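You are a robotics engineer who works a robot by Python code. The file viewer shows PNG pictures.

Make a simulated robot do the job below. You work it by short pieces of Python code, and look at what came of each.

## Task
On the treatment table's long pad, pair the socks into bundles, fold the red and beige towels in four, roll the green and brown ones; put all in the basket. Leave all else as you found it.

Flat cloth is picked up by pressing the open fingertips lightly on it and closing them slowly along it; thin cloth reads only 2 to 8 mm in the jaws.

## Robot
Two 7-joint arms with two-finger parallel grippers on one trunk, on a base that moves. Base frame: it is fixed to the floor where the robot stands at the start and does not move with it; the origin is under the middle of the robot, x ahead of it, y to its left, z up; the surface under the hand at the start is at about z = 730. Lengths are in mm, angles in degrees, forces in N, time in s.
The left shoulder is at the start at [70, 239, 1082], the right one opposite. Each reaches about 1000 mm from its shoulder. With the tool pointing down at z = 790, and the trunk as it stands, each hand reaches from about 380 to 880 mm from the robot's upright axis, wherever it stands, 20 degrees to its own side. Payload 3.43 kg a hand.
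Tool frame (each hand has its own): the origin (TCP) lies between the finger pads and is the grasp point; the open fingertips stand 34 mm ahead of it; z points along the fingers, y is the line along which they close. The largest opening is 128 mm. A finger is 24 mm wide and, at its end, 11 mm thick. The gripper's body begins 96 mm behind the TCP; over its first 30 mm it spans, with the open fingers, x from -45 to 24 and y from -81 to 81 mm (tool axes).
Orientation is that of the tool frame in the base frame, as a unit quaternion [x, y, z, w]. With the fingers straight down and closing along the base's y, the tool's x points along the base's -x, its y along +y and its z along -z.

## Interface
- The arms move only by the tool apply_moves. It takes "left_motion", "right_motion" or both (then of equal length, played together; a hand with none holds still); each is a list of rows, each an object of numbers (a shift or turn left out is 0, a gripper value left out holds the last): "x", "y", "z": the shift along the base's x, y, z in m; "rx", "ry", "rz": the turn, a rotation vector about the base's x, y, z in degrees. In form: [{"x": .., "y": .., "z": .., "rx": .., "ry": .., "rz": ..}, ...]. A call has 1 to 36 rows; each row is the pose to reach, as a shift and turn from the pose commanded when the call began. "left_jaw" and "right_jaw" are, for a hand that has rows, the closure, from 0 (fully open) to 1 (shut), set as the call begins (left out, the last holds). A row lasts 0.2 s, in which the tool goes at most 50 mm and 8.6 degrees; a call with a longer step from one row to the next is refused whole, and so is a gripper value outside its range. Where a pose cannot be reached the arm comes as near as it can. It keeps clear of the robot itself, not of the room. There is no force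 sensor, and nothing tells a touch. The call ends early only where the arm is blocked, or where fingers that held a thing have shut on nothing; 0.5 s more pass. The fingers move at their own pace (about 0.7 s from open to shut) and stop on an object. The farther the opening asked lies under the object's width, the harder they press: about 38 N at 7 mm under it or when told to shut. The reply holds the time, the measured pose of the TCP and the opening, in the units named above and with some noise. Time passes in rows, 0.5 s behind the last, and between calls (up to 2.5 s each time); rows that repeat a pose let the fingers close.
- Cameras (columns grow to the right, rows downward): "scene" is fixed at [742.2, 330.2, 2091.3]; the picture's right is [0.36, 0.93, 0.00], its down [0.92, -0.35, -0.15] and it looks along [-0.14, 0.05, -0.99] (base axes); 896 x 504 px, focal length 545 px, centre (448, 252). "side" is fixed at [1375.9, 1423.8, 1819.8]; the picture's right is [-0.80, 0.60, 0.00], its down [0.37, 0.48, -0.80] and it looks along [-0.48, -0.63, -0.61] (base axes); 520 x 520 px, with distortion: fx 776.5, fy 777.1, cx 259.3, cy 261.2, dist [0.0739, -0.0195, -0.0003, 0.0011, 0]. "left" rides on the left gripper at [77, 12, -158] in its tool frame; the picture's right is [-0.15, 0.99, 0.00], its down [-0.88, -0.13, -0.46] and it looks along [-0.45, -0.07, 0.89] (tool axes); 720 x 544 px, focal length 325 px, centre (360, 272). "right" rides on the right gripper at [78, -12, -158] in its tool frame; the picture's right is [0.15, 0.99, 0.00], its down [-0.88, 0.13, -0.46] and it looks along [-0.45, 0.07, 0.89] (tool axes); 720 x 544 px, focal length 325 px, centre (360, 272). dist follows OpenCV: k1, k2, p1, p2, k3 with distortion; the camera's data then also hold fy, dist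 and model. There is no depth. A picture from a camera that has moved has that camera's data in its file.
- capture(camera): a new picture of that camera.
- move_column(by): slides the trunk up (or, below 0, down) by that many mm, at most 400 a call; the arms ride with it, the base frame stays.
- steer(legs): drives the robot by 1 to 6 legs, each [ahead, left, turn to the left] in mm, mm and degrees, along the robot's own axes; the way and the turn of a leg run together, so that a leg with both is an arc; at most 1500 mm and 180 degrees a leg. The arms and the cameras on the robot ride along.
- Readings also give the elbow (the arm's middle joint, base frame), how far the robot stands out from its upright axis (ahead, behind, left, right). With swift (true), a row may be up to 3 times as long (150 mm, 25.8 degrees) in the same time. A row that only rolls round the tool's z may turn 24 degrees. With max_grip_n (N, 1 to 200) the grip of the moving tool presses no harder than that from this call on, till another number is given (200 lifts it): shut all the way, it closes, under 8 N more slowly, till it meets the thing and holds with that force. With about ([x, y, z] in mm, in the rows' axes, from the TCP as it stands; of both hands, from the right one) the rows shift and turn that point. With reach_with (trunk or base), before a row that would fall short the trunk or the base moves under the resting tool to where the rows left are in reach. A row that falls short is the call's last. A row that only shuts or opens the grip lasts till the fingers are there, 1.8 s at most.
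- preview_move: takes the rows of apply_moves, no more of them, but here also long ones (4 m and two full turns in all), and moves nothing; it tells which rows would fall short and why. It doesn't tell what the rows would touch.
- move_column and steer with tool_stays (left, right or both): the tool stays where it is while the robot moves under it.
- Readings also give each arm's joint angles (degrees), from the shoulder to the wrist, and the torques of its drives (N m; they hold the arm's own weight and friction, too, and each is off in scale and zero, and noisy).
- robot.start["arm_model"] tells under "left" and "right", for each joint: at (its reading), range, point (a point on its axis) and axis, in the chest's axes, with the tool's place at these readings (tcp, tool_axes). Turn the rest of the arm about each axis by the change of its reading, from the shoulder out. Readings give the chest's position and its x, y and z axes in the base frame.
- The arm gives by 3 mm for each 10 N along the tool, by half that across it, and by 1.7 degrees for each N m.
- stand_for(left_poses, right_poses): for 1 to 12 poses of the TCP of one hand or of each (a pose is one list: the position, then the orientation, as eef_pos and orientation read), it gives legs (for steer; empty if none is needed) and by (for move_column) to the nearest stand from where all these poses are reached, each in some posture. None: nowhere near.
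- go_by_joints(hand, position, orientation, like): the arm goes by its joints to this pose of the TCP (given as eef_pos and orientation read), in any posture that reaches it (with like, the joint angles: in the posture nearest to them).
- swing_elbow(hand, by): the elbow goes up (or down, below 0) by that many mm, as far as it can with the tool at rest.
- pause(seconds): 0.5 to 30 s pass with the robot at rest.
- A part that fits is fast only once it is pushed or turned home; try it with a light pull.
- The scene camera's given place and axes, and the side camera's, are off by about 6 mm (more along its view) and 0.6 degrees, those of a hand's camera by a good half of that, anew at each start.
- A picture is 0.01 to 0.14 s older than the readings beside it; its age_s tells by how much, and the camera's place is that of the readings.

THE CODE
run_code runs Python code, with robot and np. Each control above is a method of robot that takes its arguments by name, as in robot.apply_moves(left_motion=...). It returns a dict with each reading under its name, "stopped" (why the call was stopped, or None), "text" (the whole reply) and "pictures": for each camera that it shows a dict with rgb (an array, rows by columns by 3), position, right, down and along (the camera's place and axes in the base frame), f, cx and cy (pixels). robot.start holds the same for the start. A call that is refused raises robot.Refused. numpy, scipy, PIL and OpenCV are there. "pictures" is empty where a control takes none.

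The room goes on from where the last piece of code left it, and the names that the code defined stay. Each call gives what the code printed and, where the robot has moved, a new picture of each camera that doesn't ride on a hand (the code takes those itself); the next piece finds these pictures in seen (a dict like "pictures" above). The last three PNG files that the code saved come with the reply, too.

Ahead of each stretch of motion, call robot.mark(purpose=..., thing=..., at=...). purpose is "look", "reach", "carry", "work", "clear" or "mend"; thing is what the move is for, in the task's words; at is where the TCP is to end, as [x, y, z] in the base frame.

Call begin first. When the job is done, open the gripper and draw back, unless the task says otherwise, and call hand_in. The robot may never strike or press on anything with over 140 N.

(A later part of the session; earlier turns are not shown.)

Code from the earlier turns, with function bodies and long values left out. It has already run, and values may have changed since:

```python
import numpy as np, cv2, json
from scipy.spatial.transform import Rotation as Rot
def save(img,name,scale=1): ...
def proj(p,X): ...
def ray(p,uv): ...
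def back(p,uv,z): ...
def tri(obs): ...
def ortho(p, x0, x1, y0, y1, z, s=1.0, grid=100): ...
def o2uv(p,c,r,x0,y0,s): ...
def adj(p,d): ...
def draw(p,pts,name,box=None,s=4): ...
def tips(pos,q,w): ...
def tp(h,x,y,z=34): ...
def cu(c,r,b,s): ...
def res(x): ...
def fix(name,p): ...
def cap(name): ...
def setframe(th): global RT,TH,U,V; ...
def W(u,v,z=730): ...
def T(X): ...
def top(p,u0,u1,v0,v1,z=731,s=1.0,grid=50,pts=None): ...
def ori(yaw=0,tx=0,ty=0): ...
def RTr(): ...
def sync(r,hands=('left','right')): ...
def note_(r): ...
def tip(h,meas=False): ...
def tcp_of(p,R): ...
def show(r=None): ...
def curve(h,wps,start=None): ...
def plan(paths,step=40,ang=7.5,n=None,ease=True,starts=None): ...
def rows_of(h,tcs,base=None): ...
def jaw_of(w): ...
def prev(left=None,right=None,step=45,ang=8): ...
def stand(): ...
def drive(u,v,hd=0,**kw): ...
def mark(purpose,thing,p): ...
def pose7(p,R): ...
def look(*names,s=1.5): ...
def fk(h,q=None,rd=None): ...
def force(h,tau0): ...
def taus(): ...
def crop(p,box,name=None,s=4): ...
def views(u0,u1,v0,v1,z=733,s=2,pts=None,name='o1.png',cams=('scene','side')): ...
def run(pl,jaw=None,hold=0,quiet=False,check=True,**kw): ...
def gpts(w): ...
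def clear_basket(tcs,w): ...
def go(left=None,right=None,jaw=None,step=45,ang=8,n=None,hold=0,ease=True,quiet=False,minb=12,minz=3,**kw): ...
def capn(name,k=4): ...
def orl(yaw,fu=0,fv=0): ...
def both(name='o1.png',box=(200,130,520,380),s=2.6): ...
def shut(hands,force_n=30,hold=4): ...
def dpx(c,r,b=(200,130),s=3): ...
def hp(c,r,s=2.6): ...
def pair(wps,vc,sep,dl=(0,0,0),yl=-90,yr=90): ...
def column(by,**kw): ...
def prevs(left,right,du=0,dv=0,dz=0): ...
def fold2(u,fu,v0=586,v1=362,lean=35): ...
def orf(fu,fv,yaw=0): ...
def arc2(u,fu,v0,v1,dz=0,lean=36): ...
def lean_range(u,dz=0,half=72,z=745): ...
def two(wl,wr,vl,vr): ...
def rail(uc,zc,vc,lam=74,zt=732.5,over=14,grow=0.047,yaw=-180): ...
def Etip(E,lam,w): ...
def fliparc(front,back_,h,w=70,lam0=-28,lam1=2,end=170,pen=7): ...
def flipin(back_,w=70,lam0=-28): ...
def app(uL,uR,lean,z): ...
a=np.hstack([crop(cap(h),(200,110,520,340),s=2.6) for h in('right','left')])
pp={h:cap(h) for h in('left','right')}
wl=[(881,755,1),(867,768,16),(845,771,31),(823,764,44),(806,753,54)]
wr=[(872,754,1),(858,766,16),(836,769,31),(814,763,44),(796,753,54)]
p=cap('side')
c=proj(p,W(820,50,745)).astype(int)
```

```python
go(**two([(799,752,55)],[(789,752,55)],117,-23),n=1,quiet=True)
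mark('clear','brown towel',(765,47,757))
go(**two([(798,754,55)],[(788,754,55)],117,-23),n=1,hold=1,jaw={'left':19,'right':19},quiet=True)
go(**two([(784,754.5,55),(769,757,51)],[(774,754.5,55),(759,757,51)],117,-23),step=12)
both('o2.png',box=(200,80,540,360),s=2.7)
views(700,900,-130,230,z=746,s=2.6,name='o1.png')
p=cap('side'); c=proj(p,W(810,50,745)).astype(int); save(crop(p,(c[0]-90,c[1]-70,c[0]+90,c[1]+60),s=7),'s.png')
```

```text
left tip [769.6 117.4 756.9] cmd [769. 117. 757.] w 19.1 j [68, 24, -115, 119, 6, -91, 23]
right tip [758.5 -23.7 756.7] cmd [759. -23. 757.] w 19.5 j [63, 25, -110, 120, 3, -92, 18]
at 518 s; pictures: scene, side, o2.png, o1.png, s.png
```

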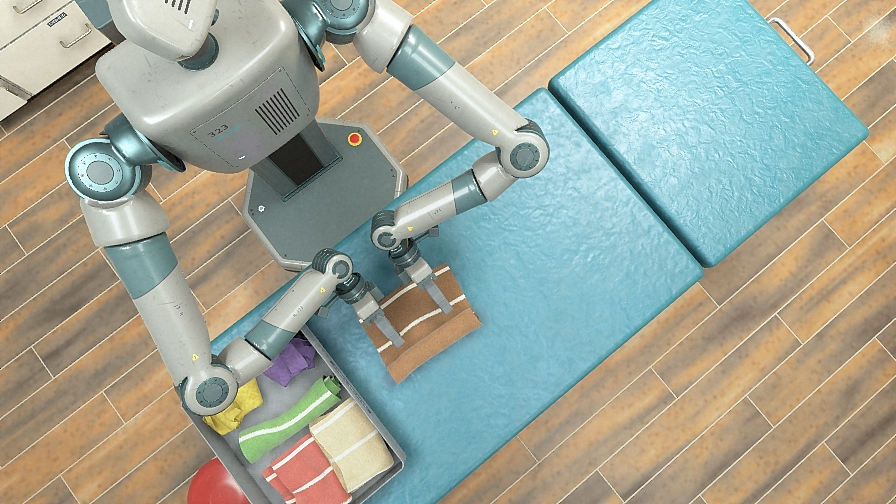

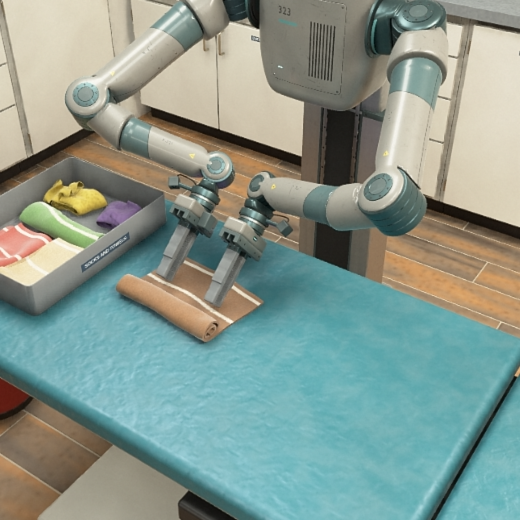

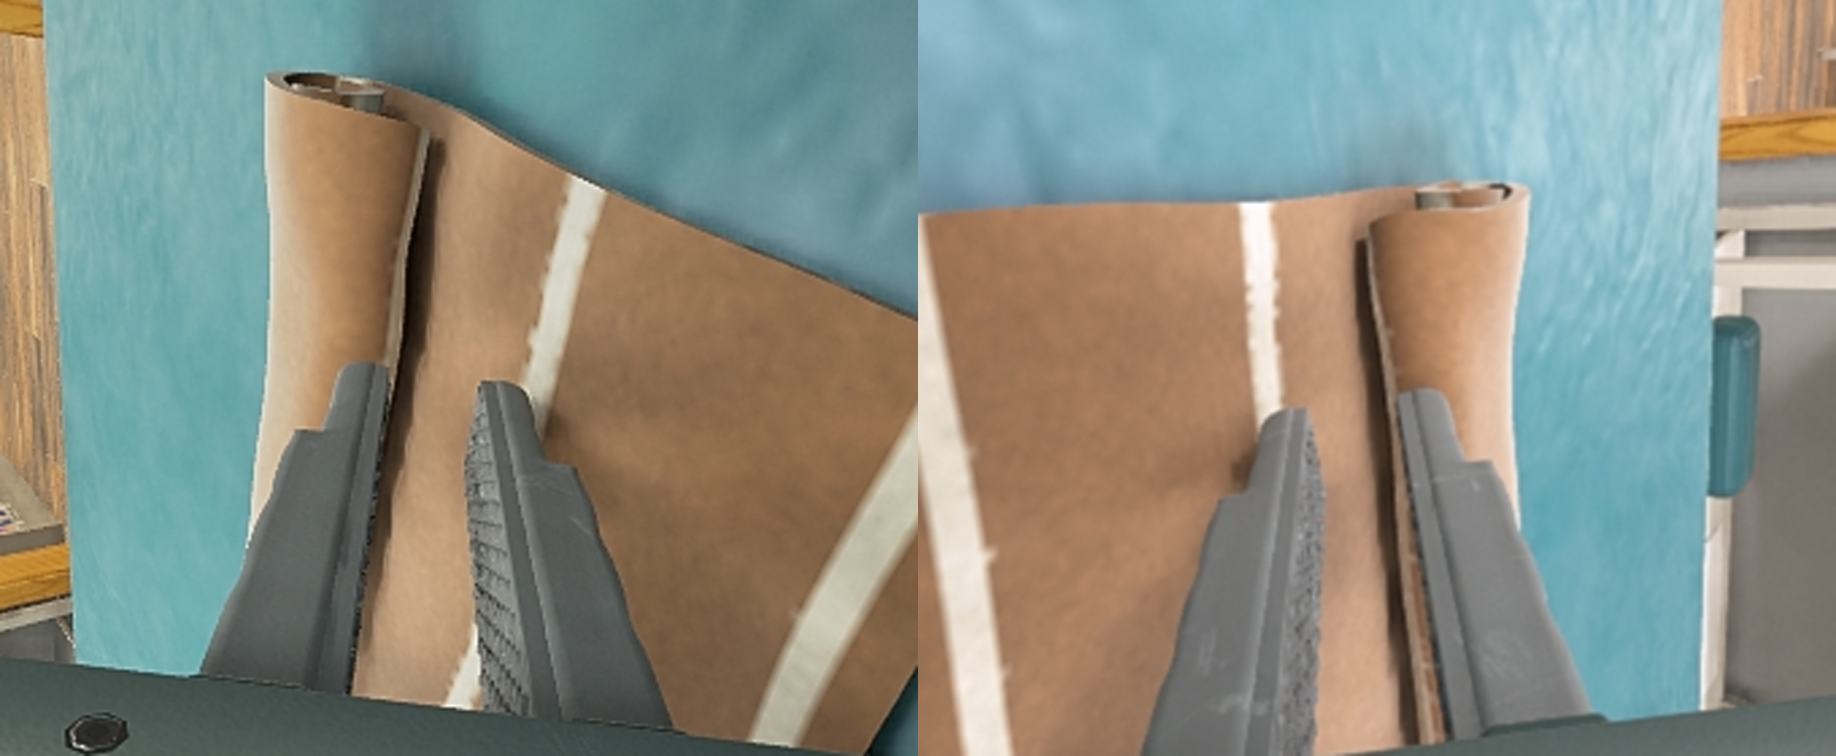

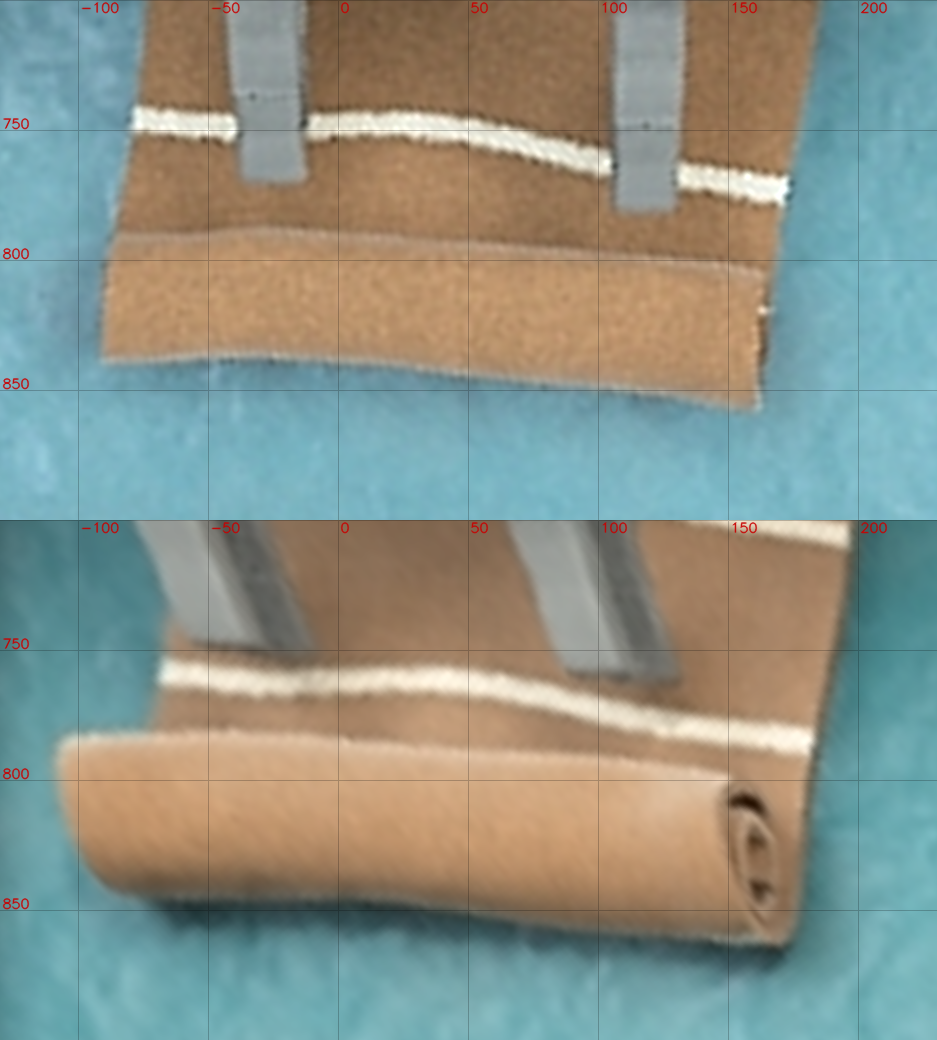

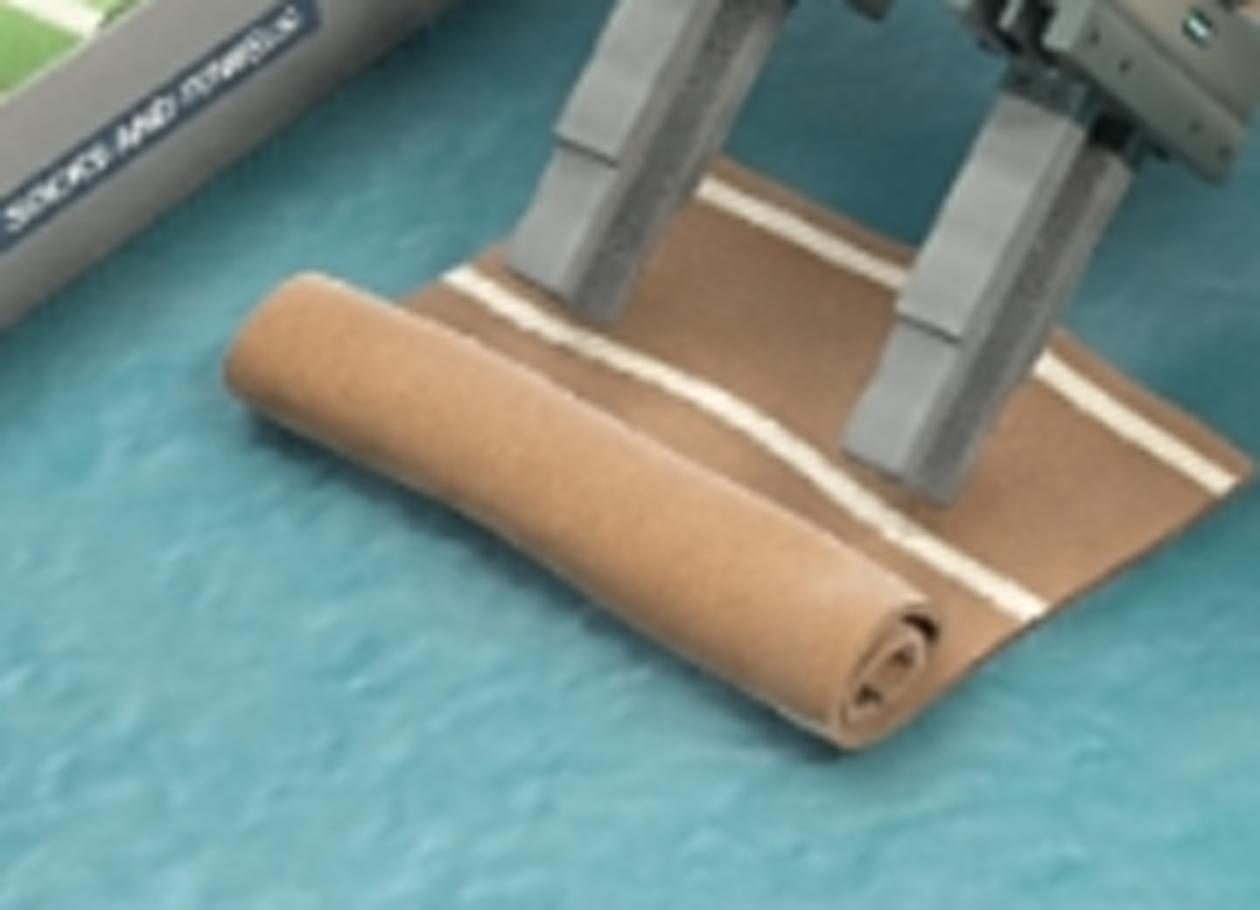

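```python
def pinch(uL,uR,lean,z,w=34,vl=116,vr=-24,top_=792):
    l0,r0=tip('left')[0],tip('right')[0]
    mark('reach','brown towel',((uL+uR)/2,(vl+vr)/2,z))
    def path(u0,u): return [(u0+4,774,41),(u0+0.4*(u-u0),top_,14),(u-7,top_-7,lean+4),(u+3,760,lean),(u,z,lean)]
    PL,PR=path(l0[0],uL),path(r0[0],uR)
    go(**two(PL[:1],PR[:1],vl,vr),n=2,quiet=True)
    d=two(PL[1:],PR[1:],vl,vr)
    d['left']=[(p,Rot.from_euler('z',-3,degrees=True)*R) for p,R in d['left']]; d['right']=[(p,Rot.from_euler('z',-3,degrees=True)*R) for p,R in d['right']]
    go(**d,jaw={'left':w,'right':w},step=30)
def look2(u0,z=742):
    pp={h:cap(h) for h in('left','right')}
    save(np.hstack([top(pp['right'],u0,u0+180,-110,70,z,5,25),top(pp['left'],u0,u0+180,30,210,z,5,25)]),'o1.png')
    save(np.hstack([crop(pp[h],(200,90,520,340),s=2.6) for h in('right','left')]),'o2.png')
pinch(842,829,-15,737.5)
look2(720)
```

```text
left tip [843.4 116.7 739.9] cmd [842.  116.  737.5] w 34.3 j [76, 9, -99, 52, 95, -84, -50]
right tip [829.6 -23.6 739.8] cmd [829.  -24.  737.5] w 34.7 j [72, 11, -89, 57, 88, -88, -42]
at 521 s; pictures: scene, side, o1.png, o2.png
```

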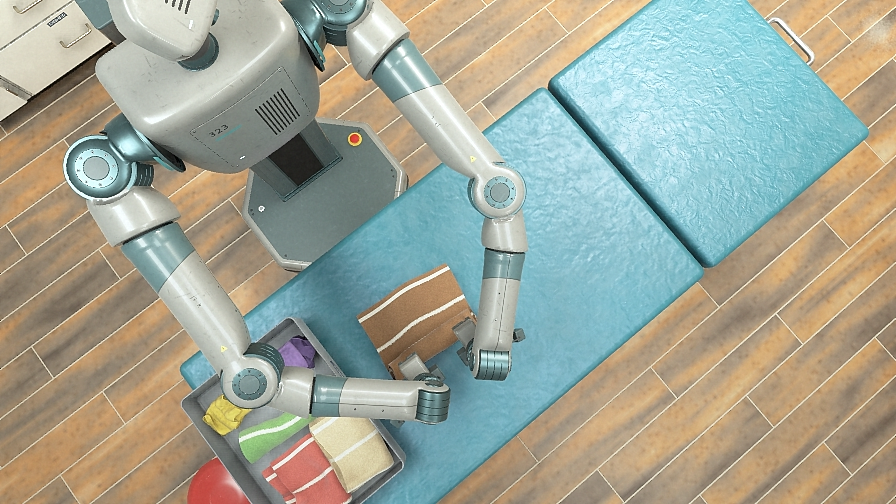

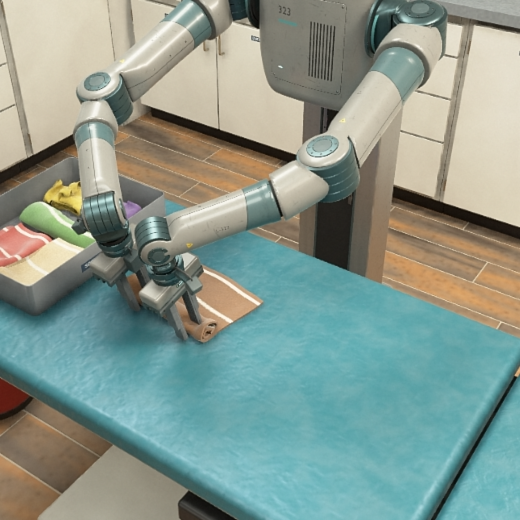

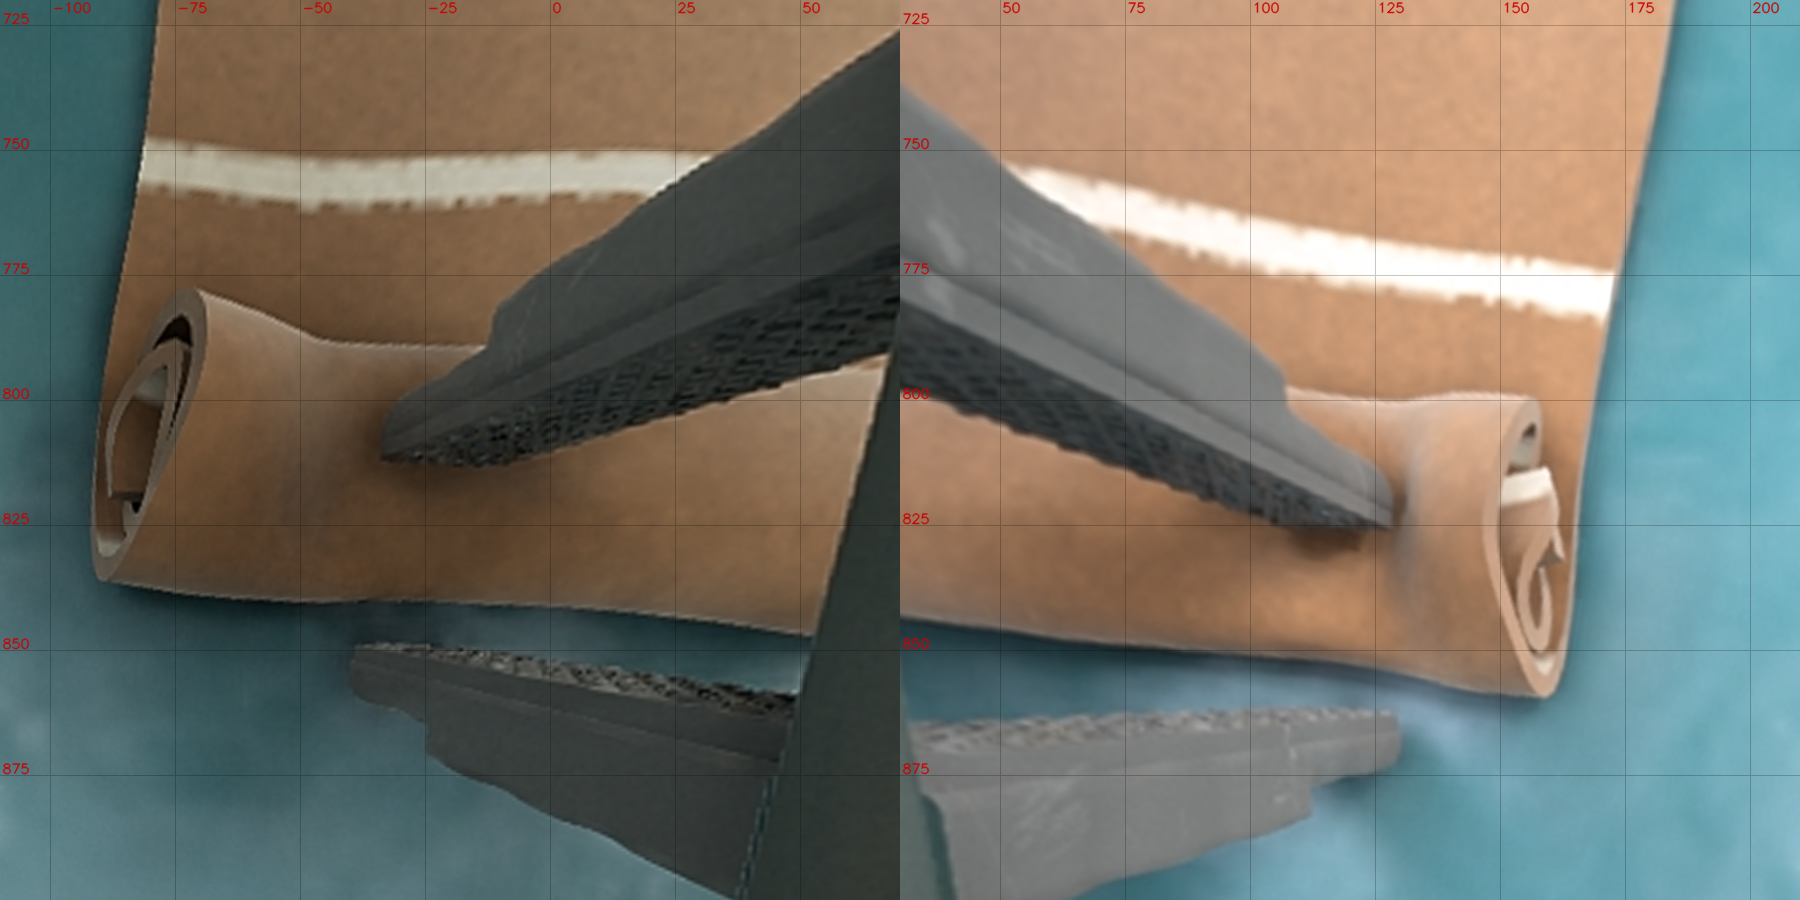

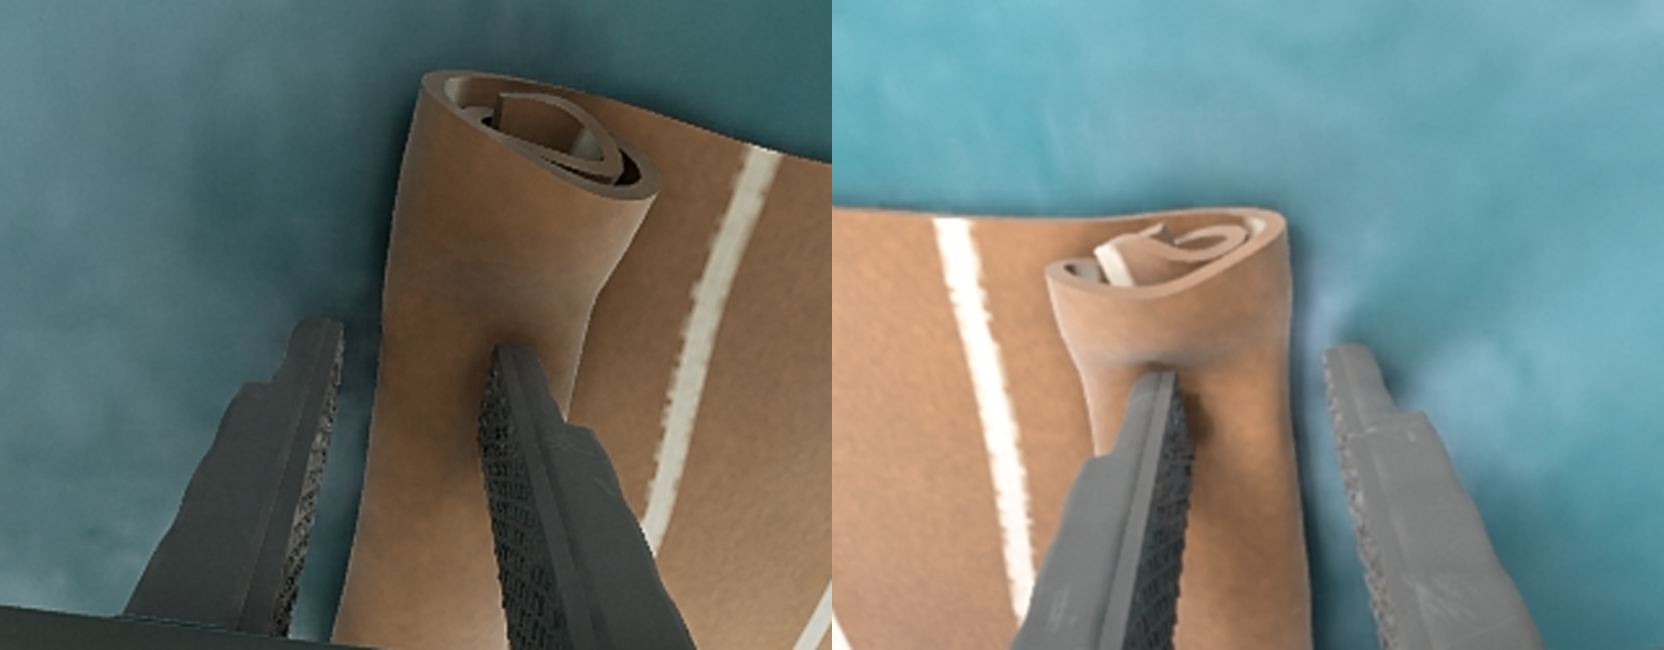

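```python
mark('work','brown towel',(836,46,738))
shut(['left','right'],force_n=20)
look2(720)
```

```text
left tip [843.4 115.7 740.8] cmd [842.  116.  737.5] w 5.9 j [76, 9, -98, 52, 95, -84, -50]
right tip [829.9 -23.5 741. ] cmd [829.  -24.  737.5] w 9.0 j [72, 11, -90, 57, 89, -87, -42]
at 524 s; pictures: scene, side, o1.png, o2.png
```

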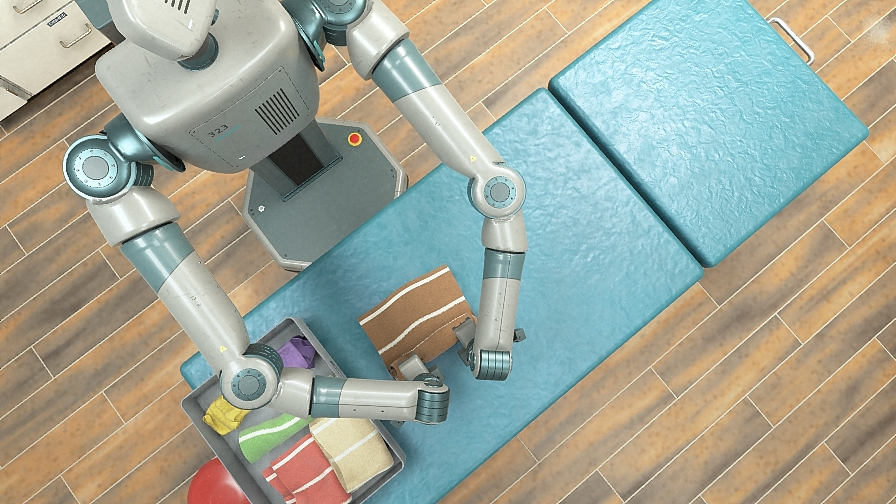

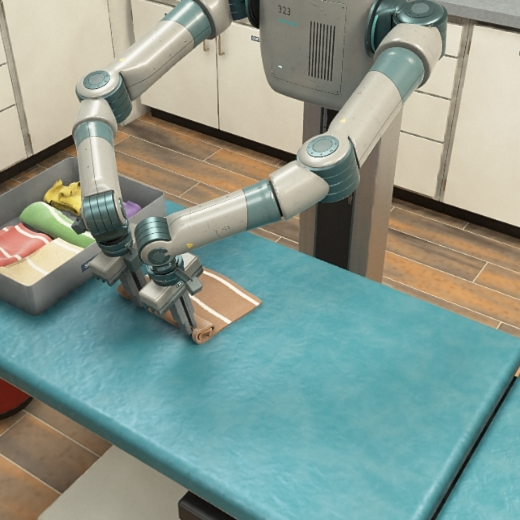

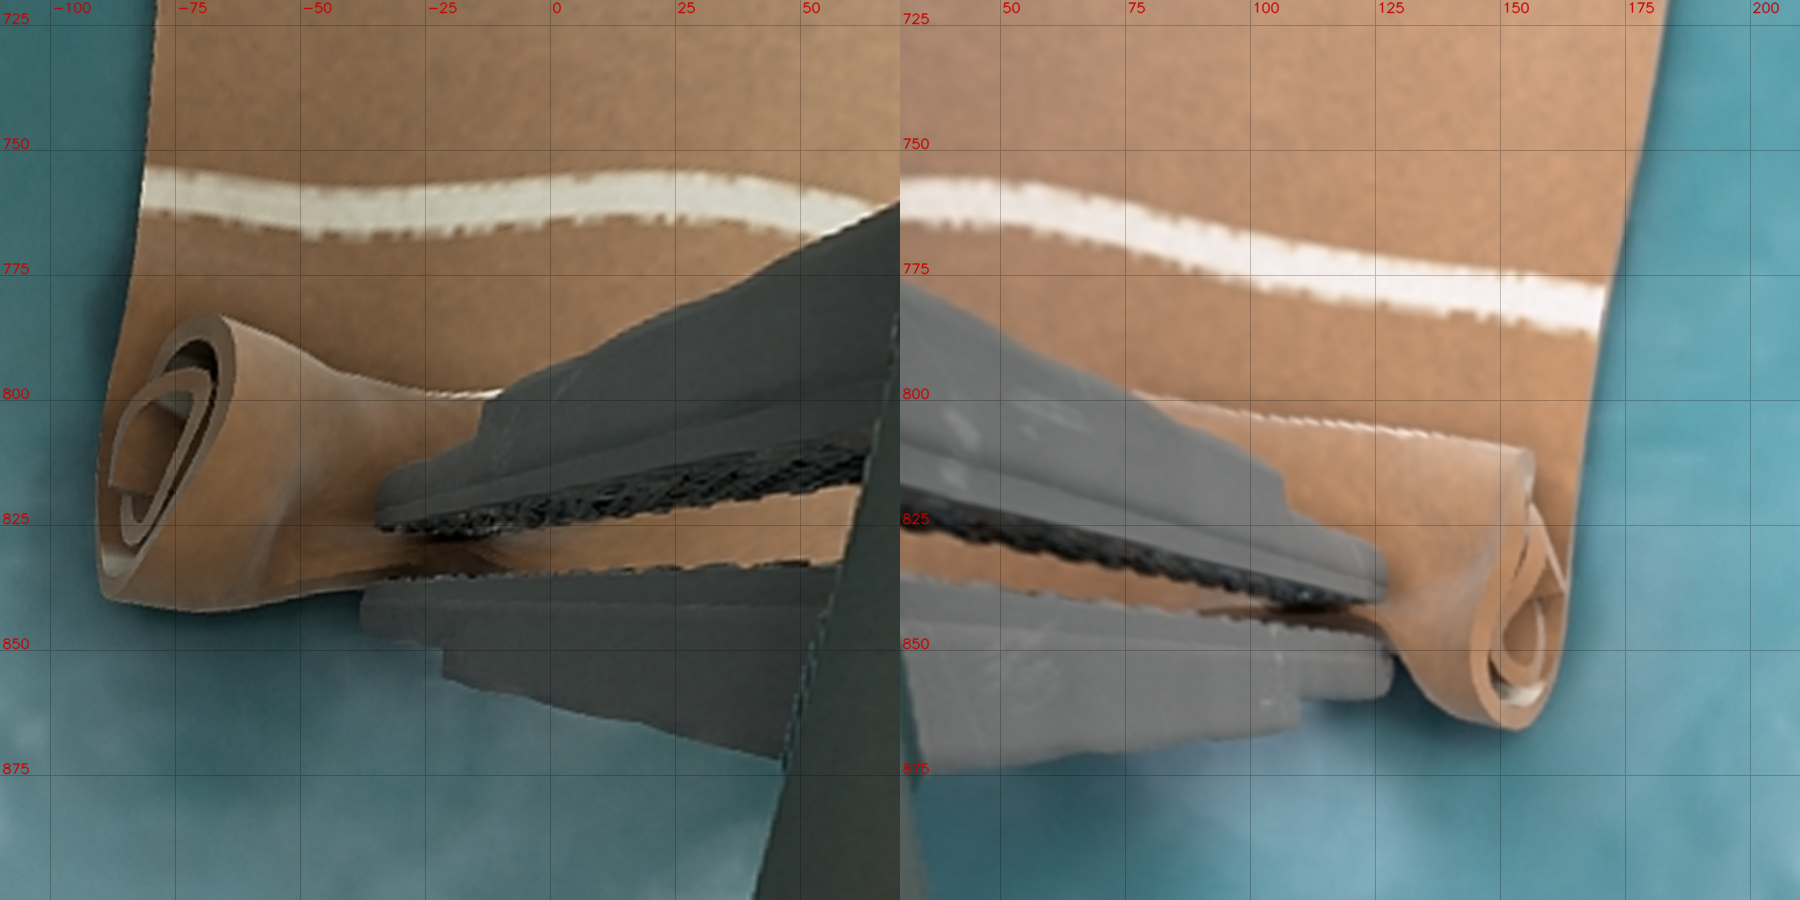

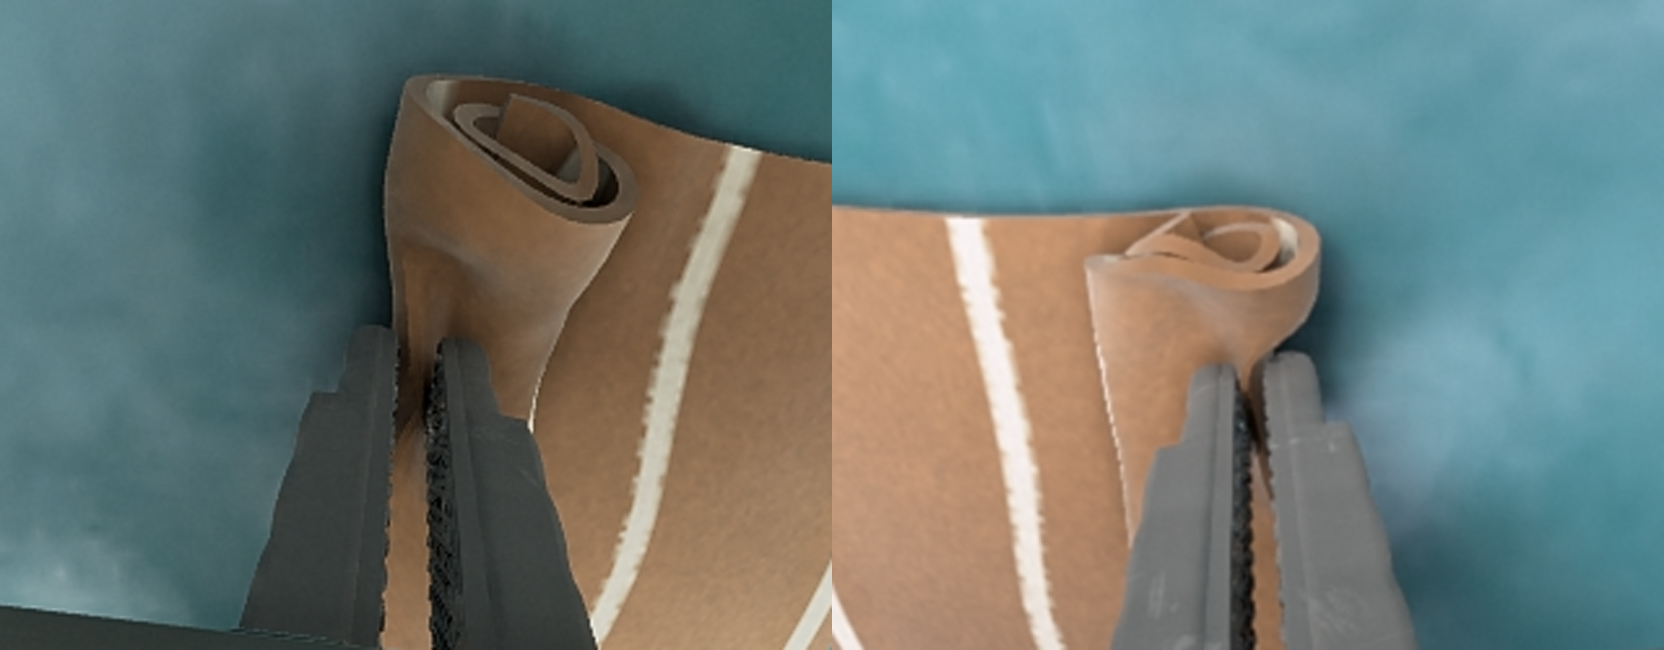

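```python
def flip(uL,uR,pkL,pkR,lean=54,zend=753,vl=116,vr=-24,lean0=0):
    l0,r0=tip('left',True)[0],tip('right',True)[0]
    mark('work','brown towel',((uL+uR)/2,(vl+vr)/2,zend))
    def path(u0,u,pk):
        D=u0-u; return [(u0-2,741+0.55*(pk-741),lean0-2),(u0-0.2*D,pk-3,14),(u0-0.48*D,pk,30),(u0-0.77*D,pk-0.4*(pk-zend),43),(u,zend,lean)]
    d=two(path(l0[0],uL,pkL),path(r0[0],uR,pkR),vl,vr)
    for h in d: d[h]=[(p,Rot.from_euler('z',-3,degrees=True)*R) for p,R in d[h]]
    go(**d,step=25,ang=8)
def look3(uc):
    both('o2.png',box=(200,80,540,360),s=2.7)
    views(int(uc-110),int(uc+90),-130,230,z=746,s=2.6,name='o1.png')
    p=cap('side'); c=proj(p,W(uc,50,745)).astype(int); save(crop(p,(c[0]-90,c[1]-70,c[0]+90,c[1]+60),s=7),'s.png')
flip(759,750,775,770)
look3(770)
```

```text
left tip [759.2 116.3 753.8] cmd [759. 116. 753.] w 4.3 j [67, 24, -118, 120, 0, -91, 24]
right tip [749.7 -24.6 753.2] cmd [750. -24. 753.] w 6.2 j [63, 22, -114, 119, 0, -98, 24]
at 527 s; pictures: scene, side, o2.png, o1.png, s.png
```

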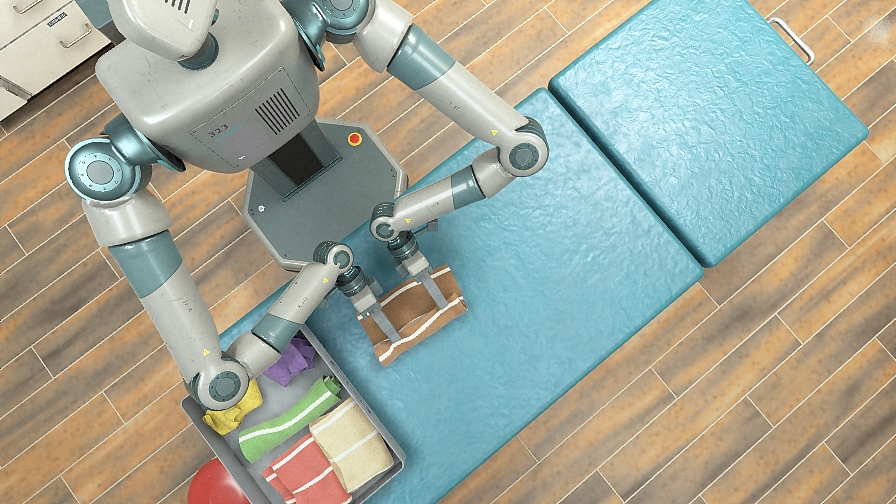

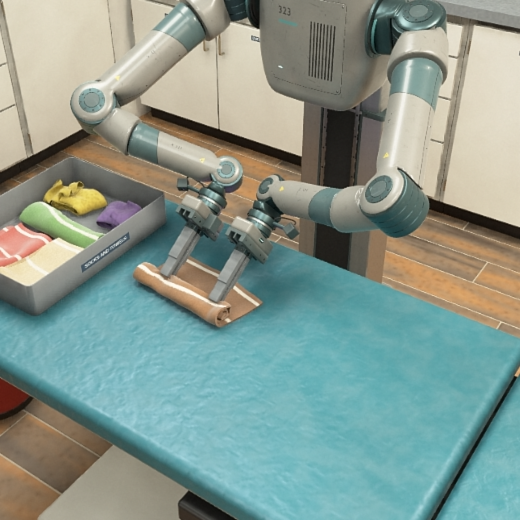

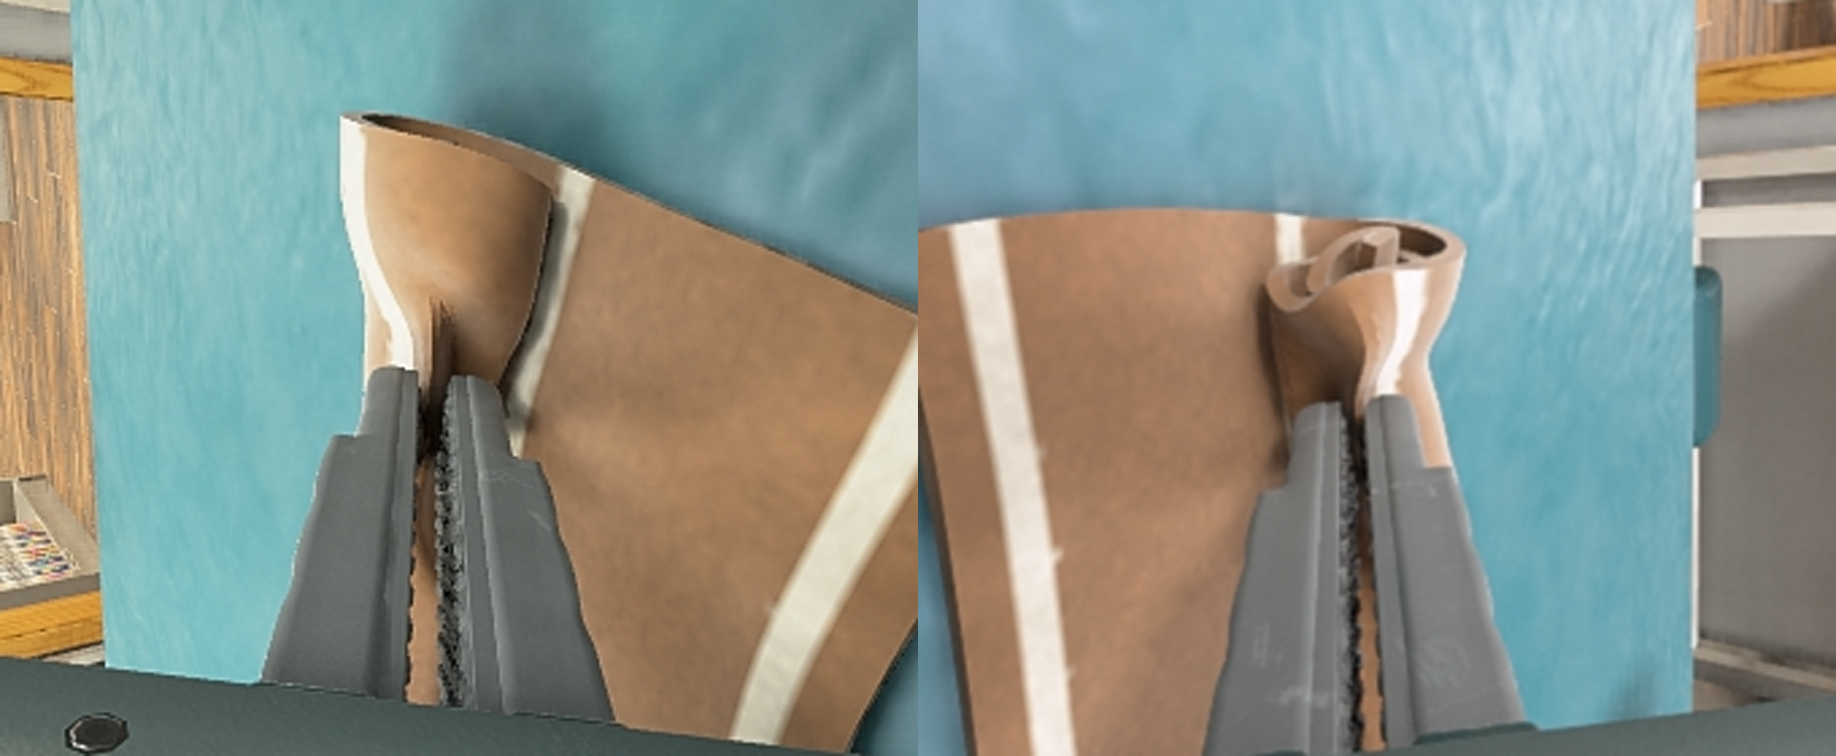

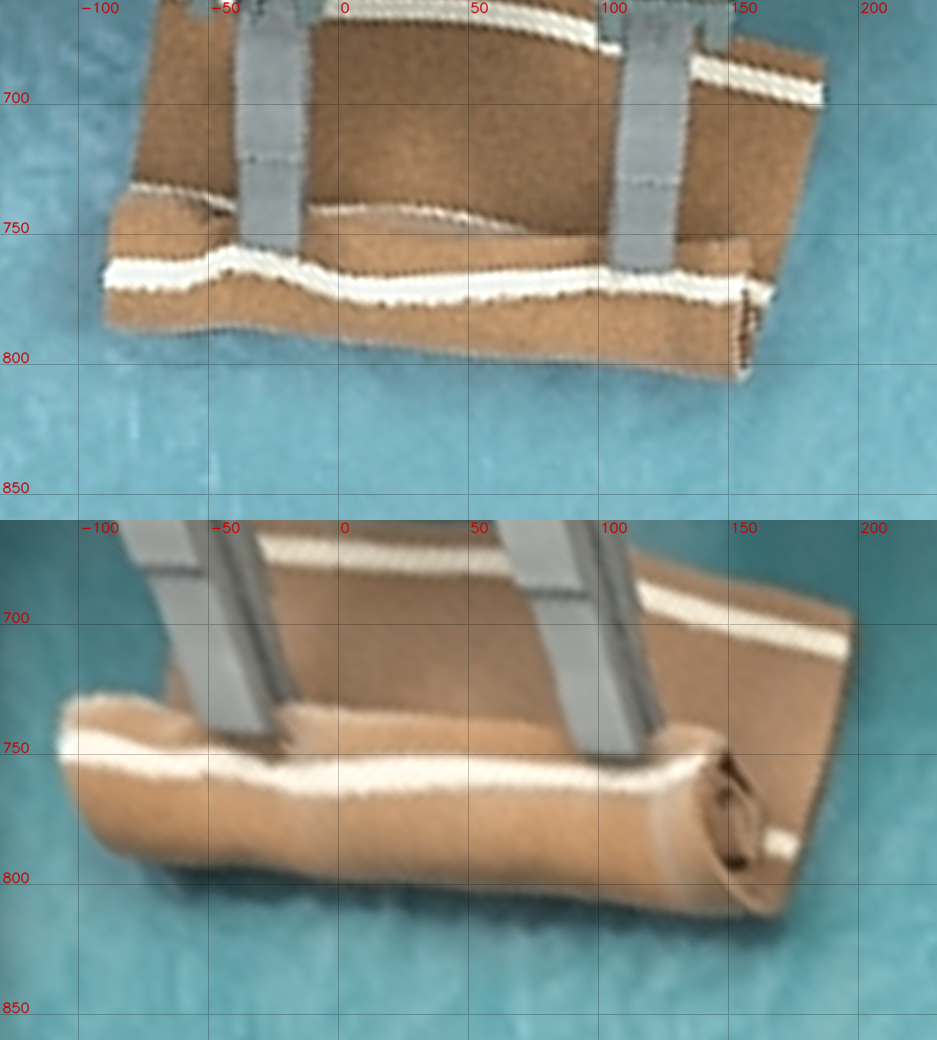

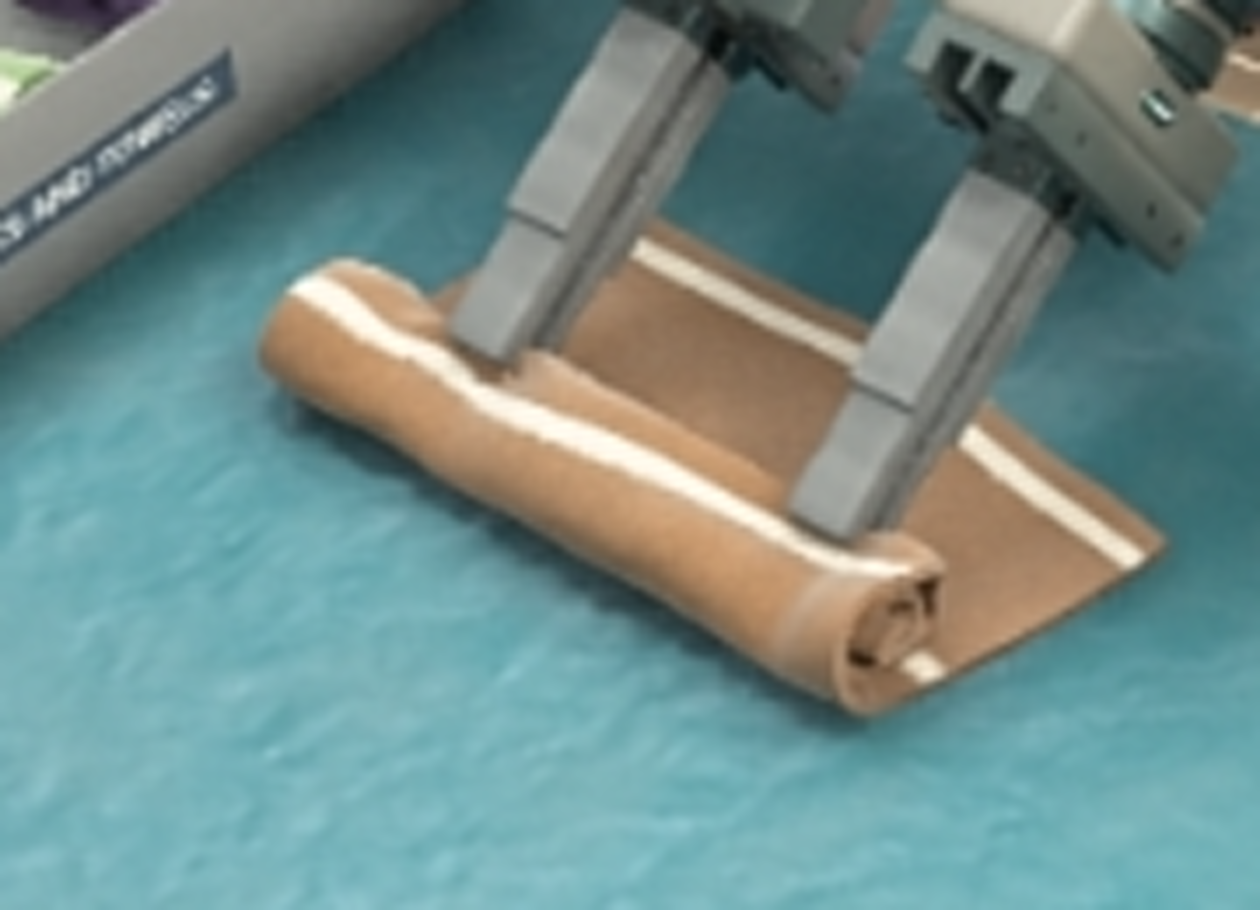

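```python
def release(w=21,z=756,lean=53,back=31):
    l0,r0=tip('left')[0],tip('right')[0]
    mark('clear','brown towel',((l0[0]+r0[0])/2-back,(l0[1]+r0[1])/2,z+3))
    def d_(wl,wr):
        d=two(wl,wr,l0[1],r0[1])
        for h in d: d[h]=[(p,Rot.from_euler('z',-3,degrees=True)*R) for p,R in d[h]]
        return d
    go(**d_([(l0[0]-1,z,lean)],[(r0[0]-1,z,lean)]),n=1,hold=1,jaw={'left':w,'right':w},quiet=True)
    go(**d_([(l0[0]-back/2,z,lean),(l0[0]-back,z+2,lean-4)],[(r0[0]-back/2,z,lean),(r0[0]-back,z+2,lean-4)]),step=12)
release(w=21,z=755.5)
look3(765)
```

```text
left tip [728.5 116.7 757.2] cmd [728.  116.  757.5] w 21.1 j [67, 25, -117, 125, 5, -93, 23]
right tip [718.5 -24.8 757.4] cmd [719.  -24.  757.5] w 21.1 j [63, 22, -112, 124, 5, -100, 23]
at 529 s; pictures: scene, side, o2.png, o1.png, s.png
```

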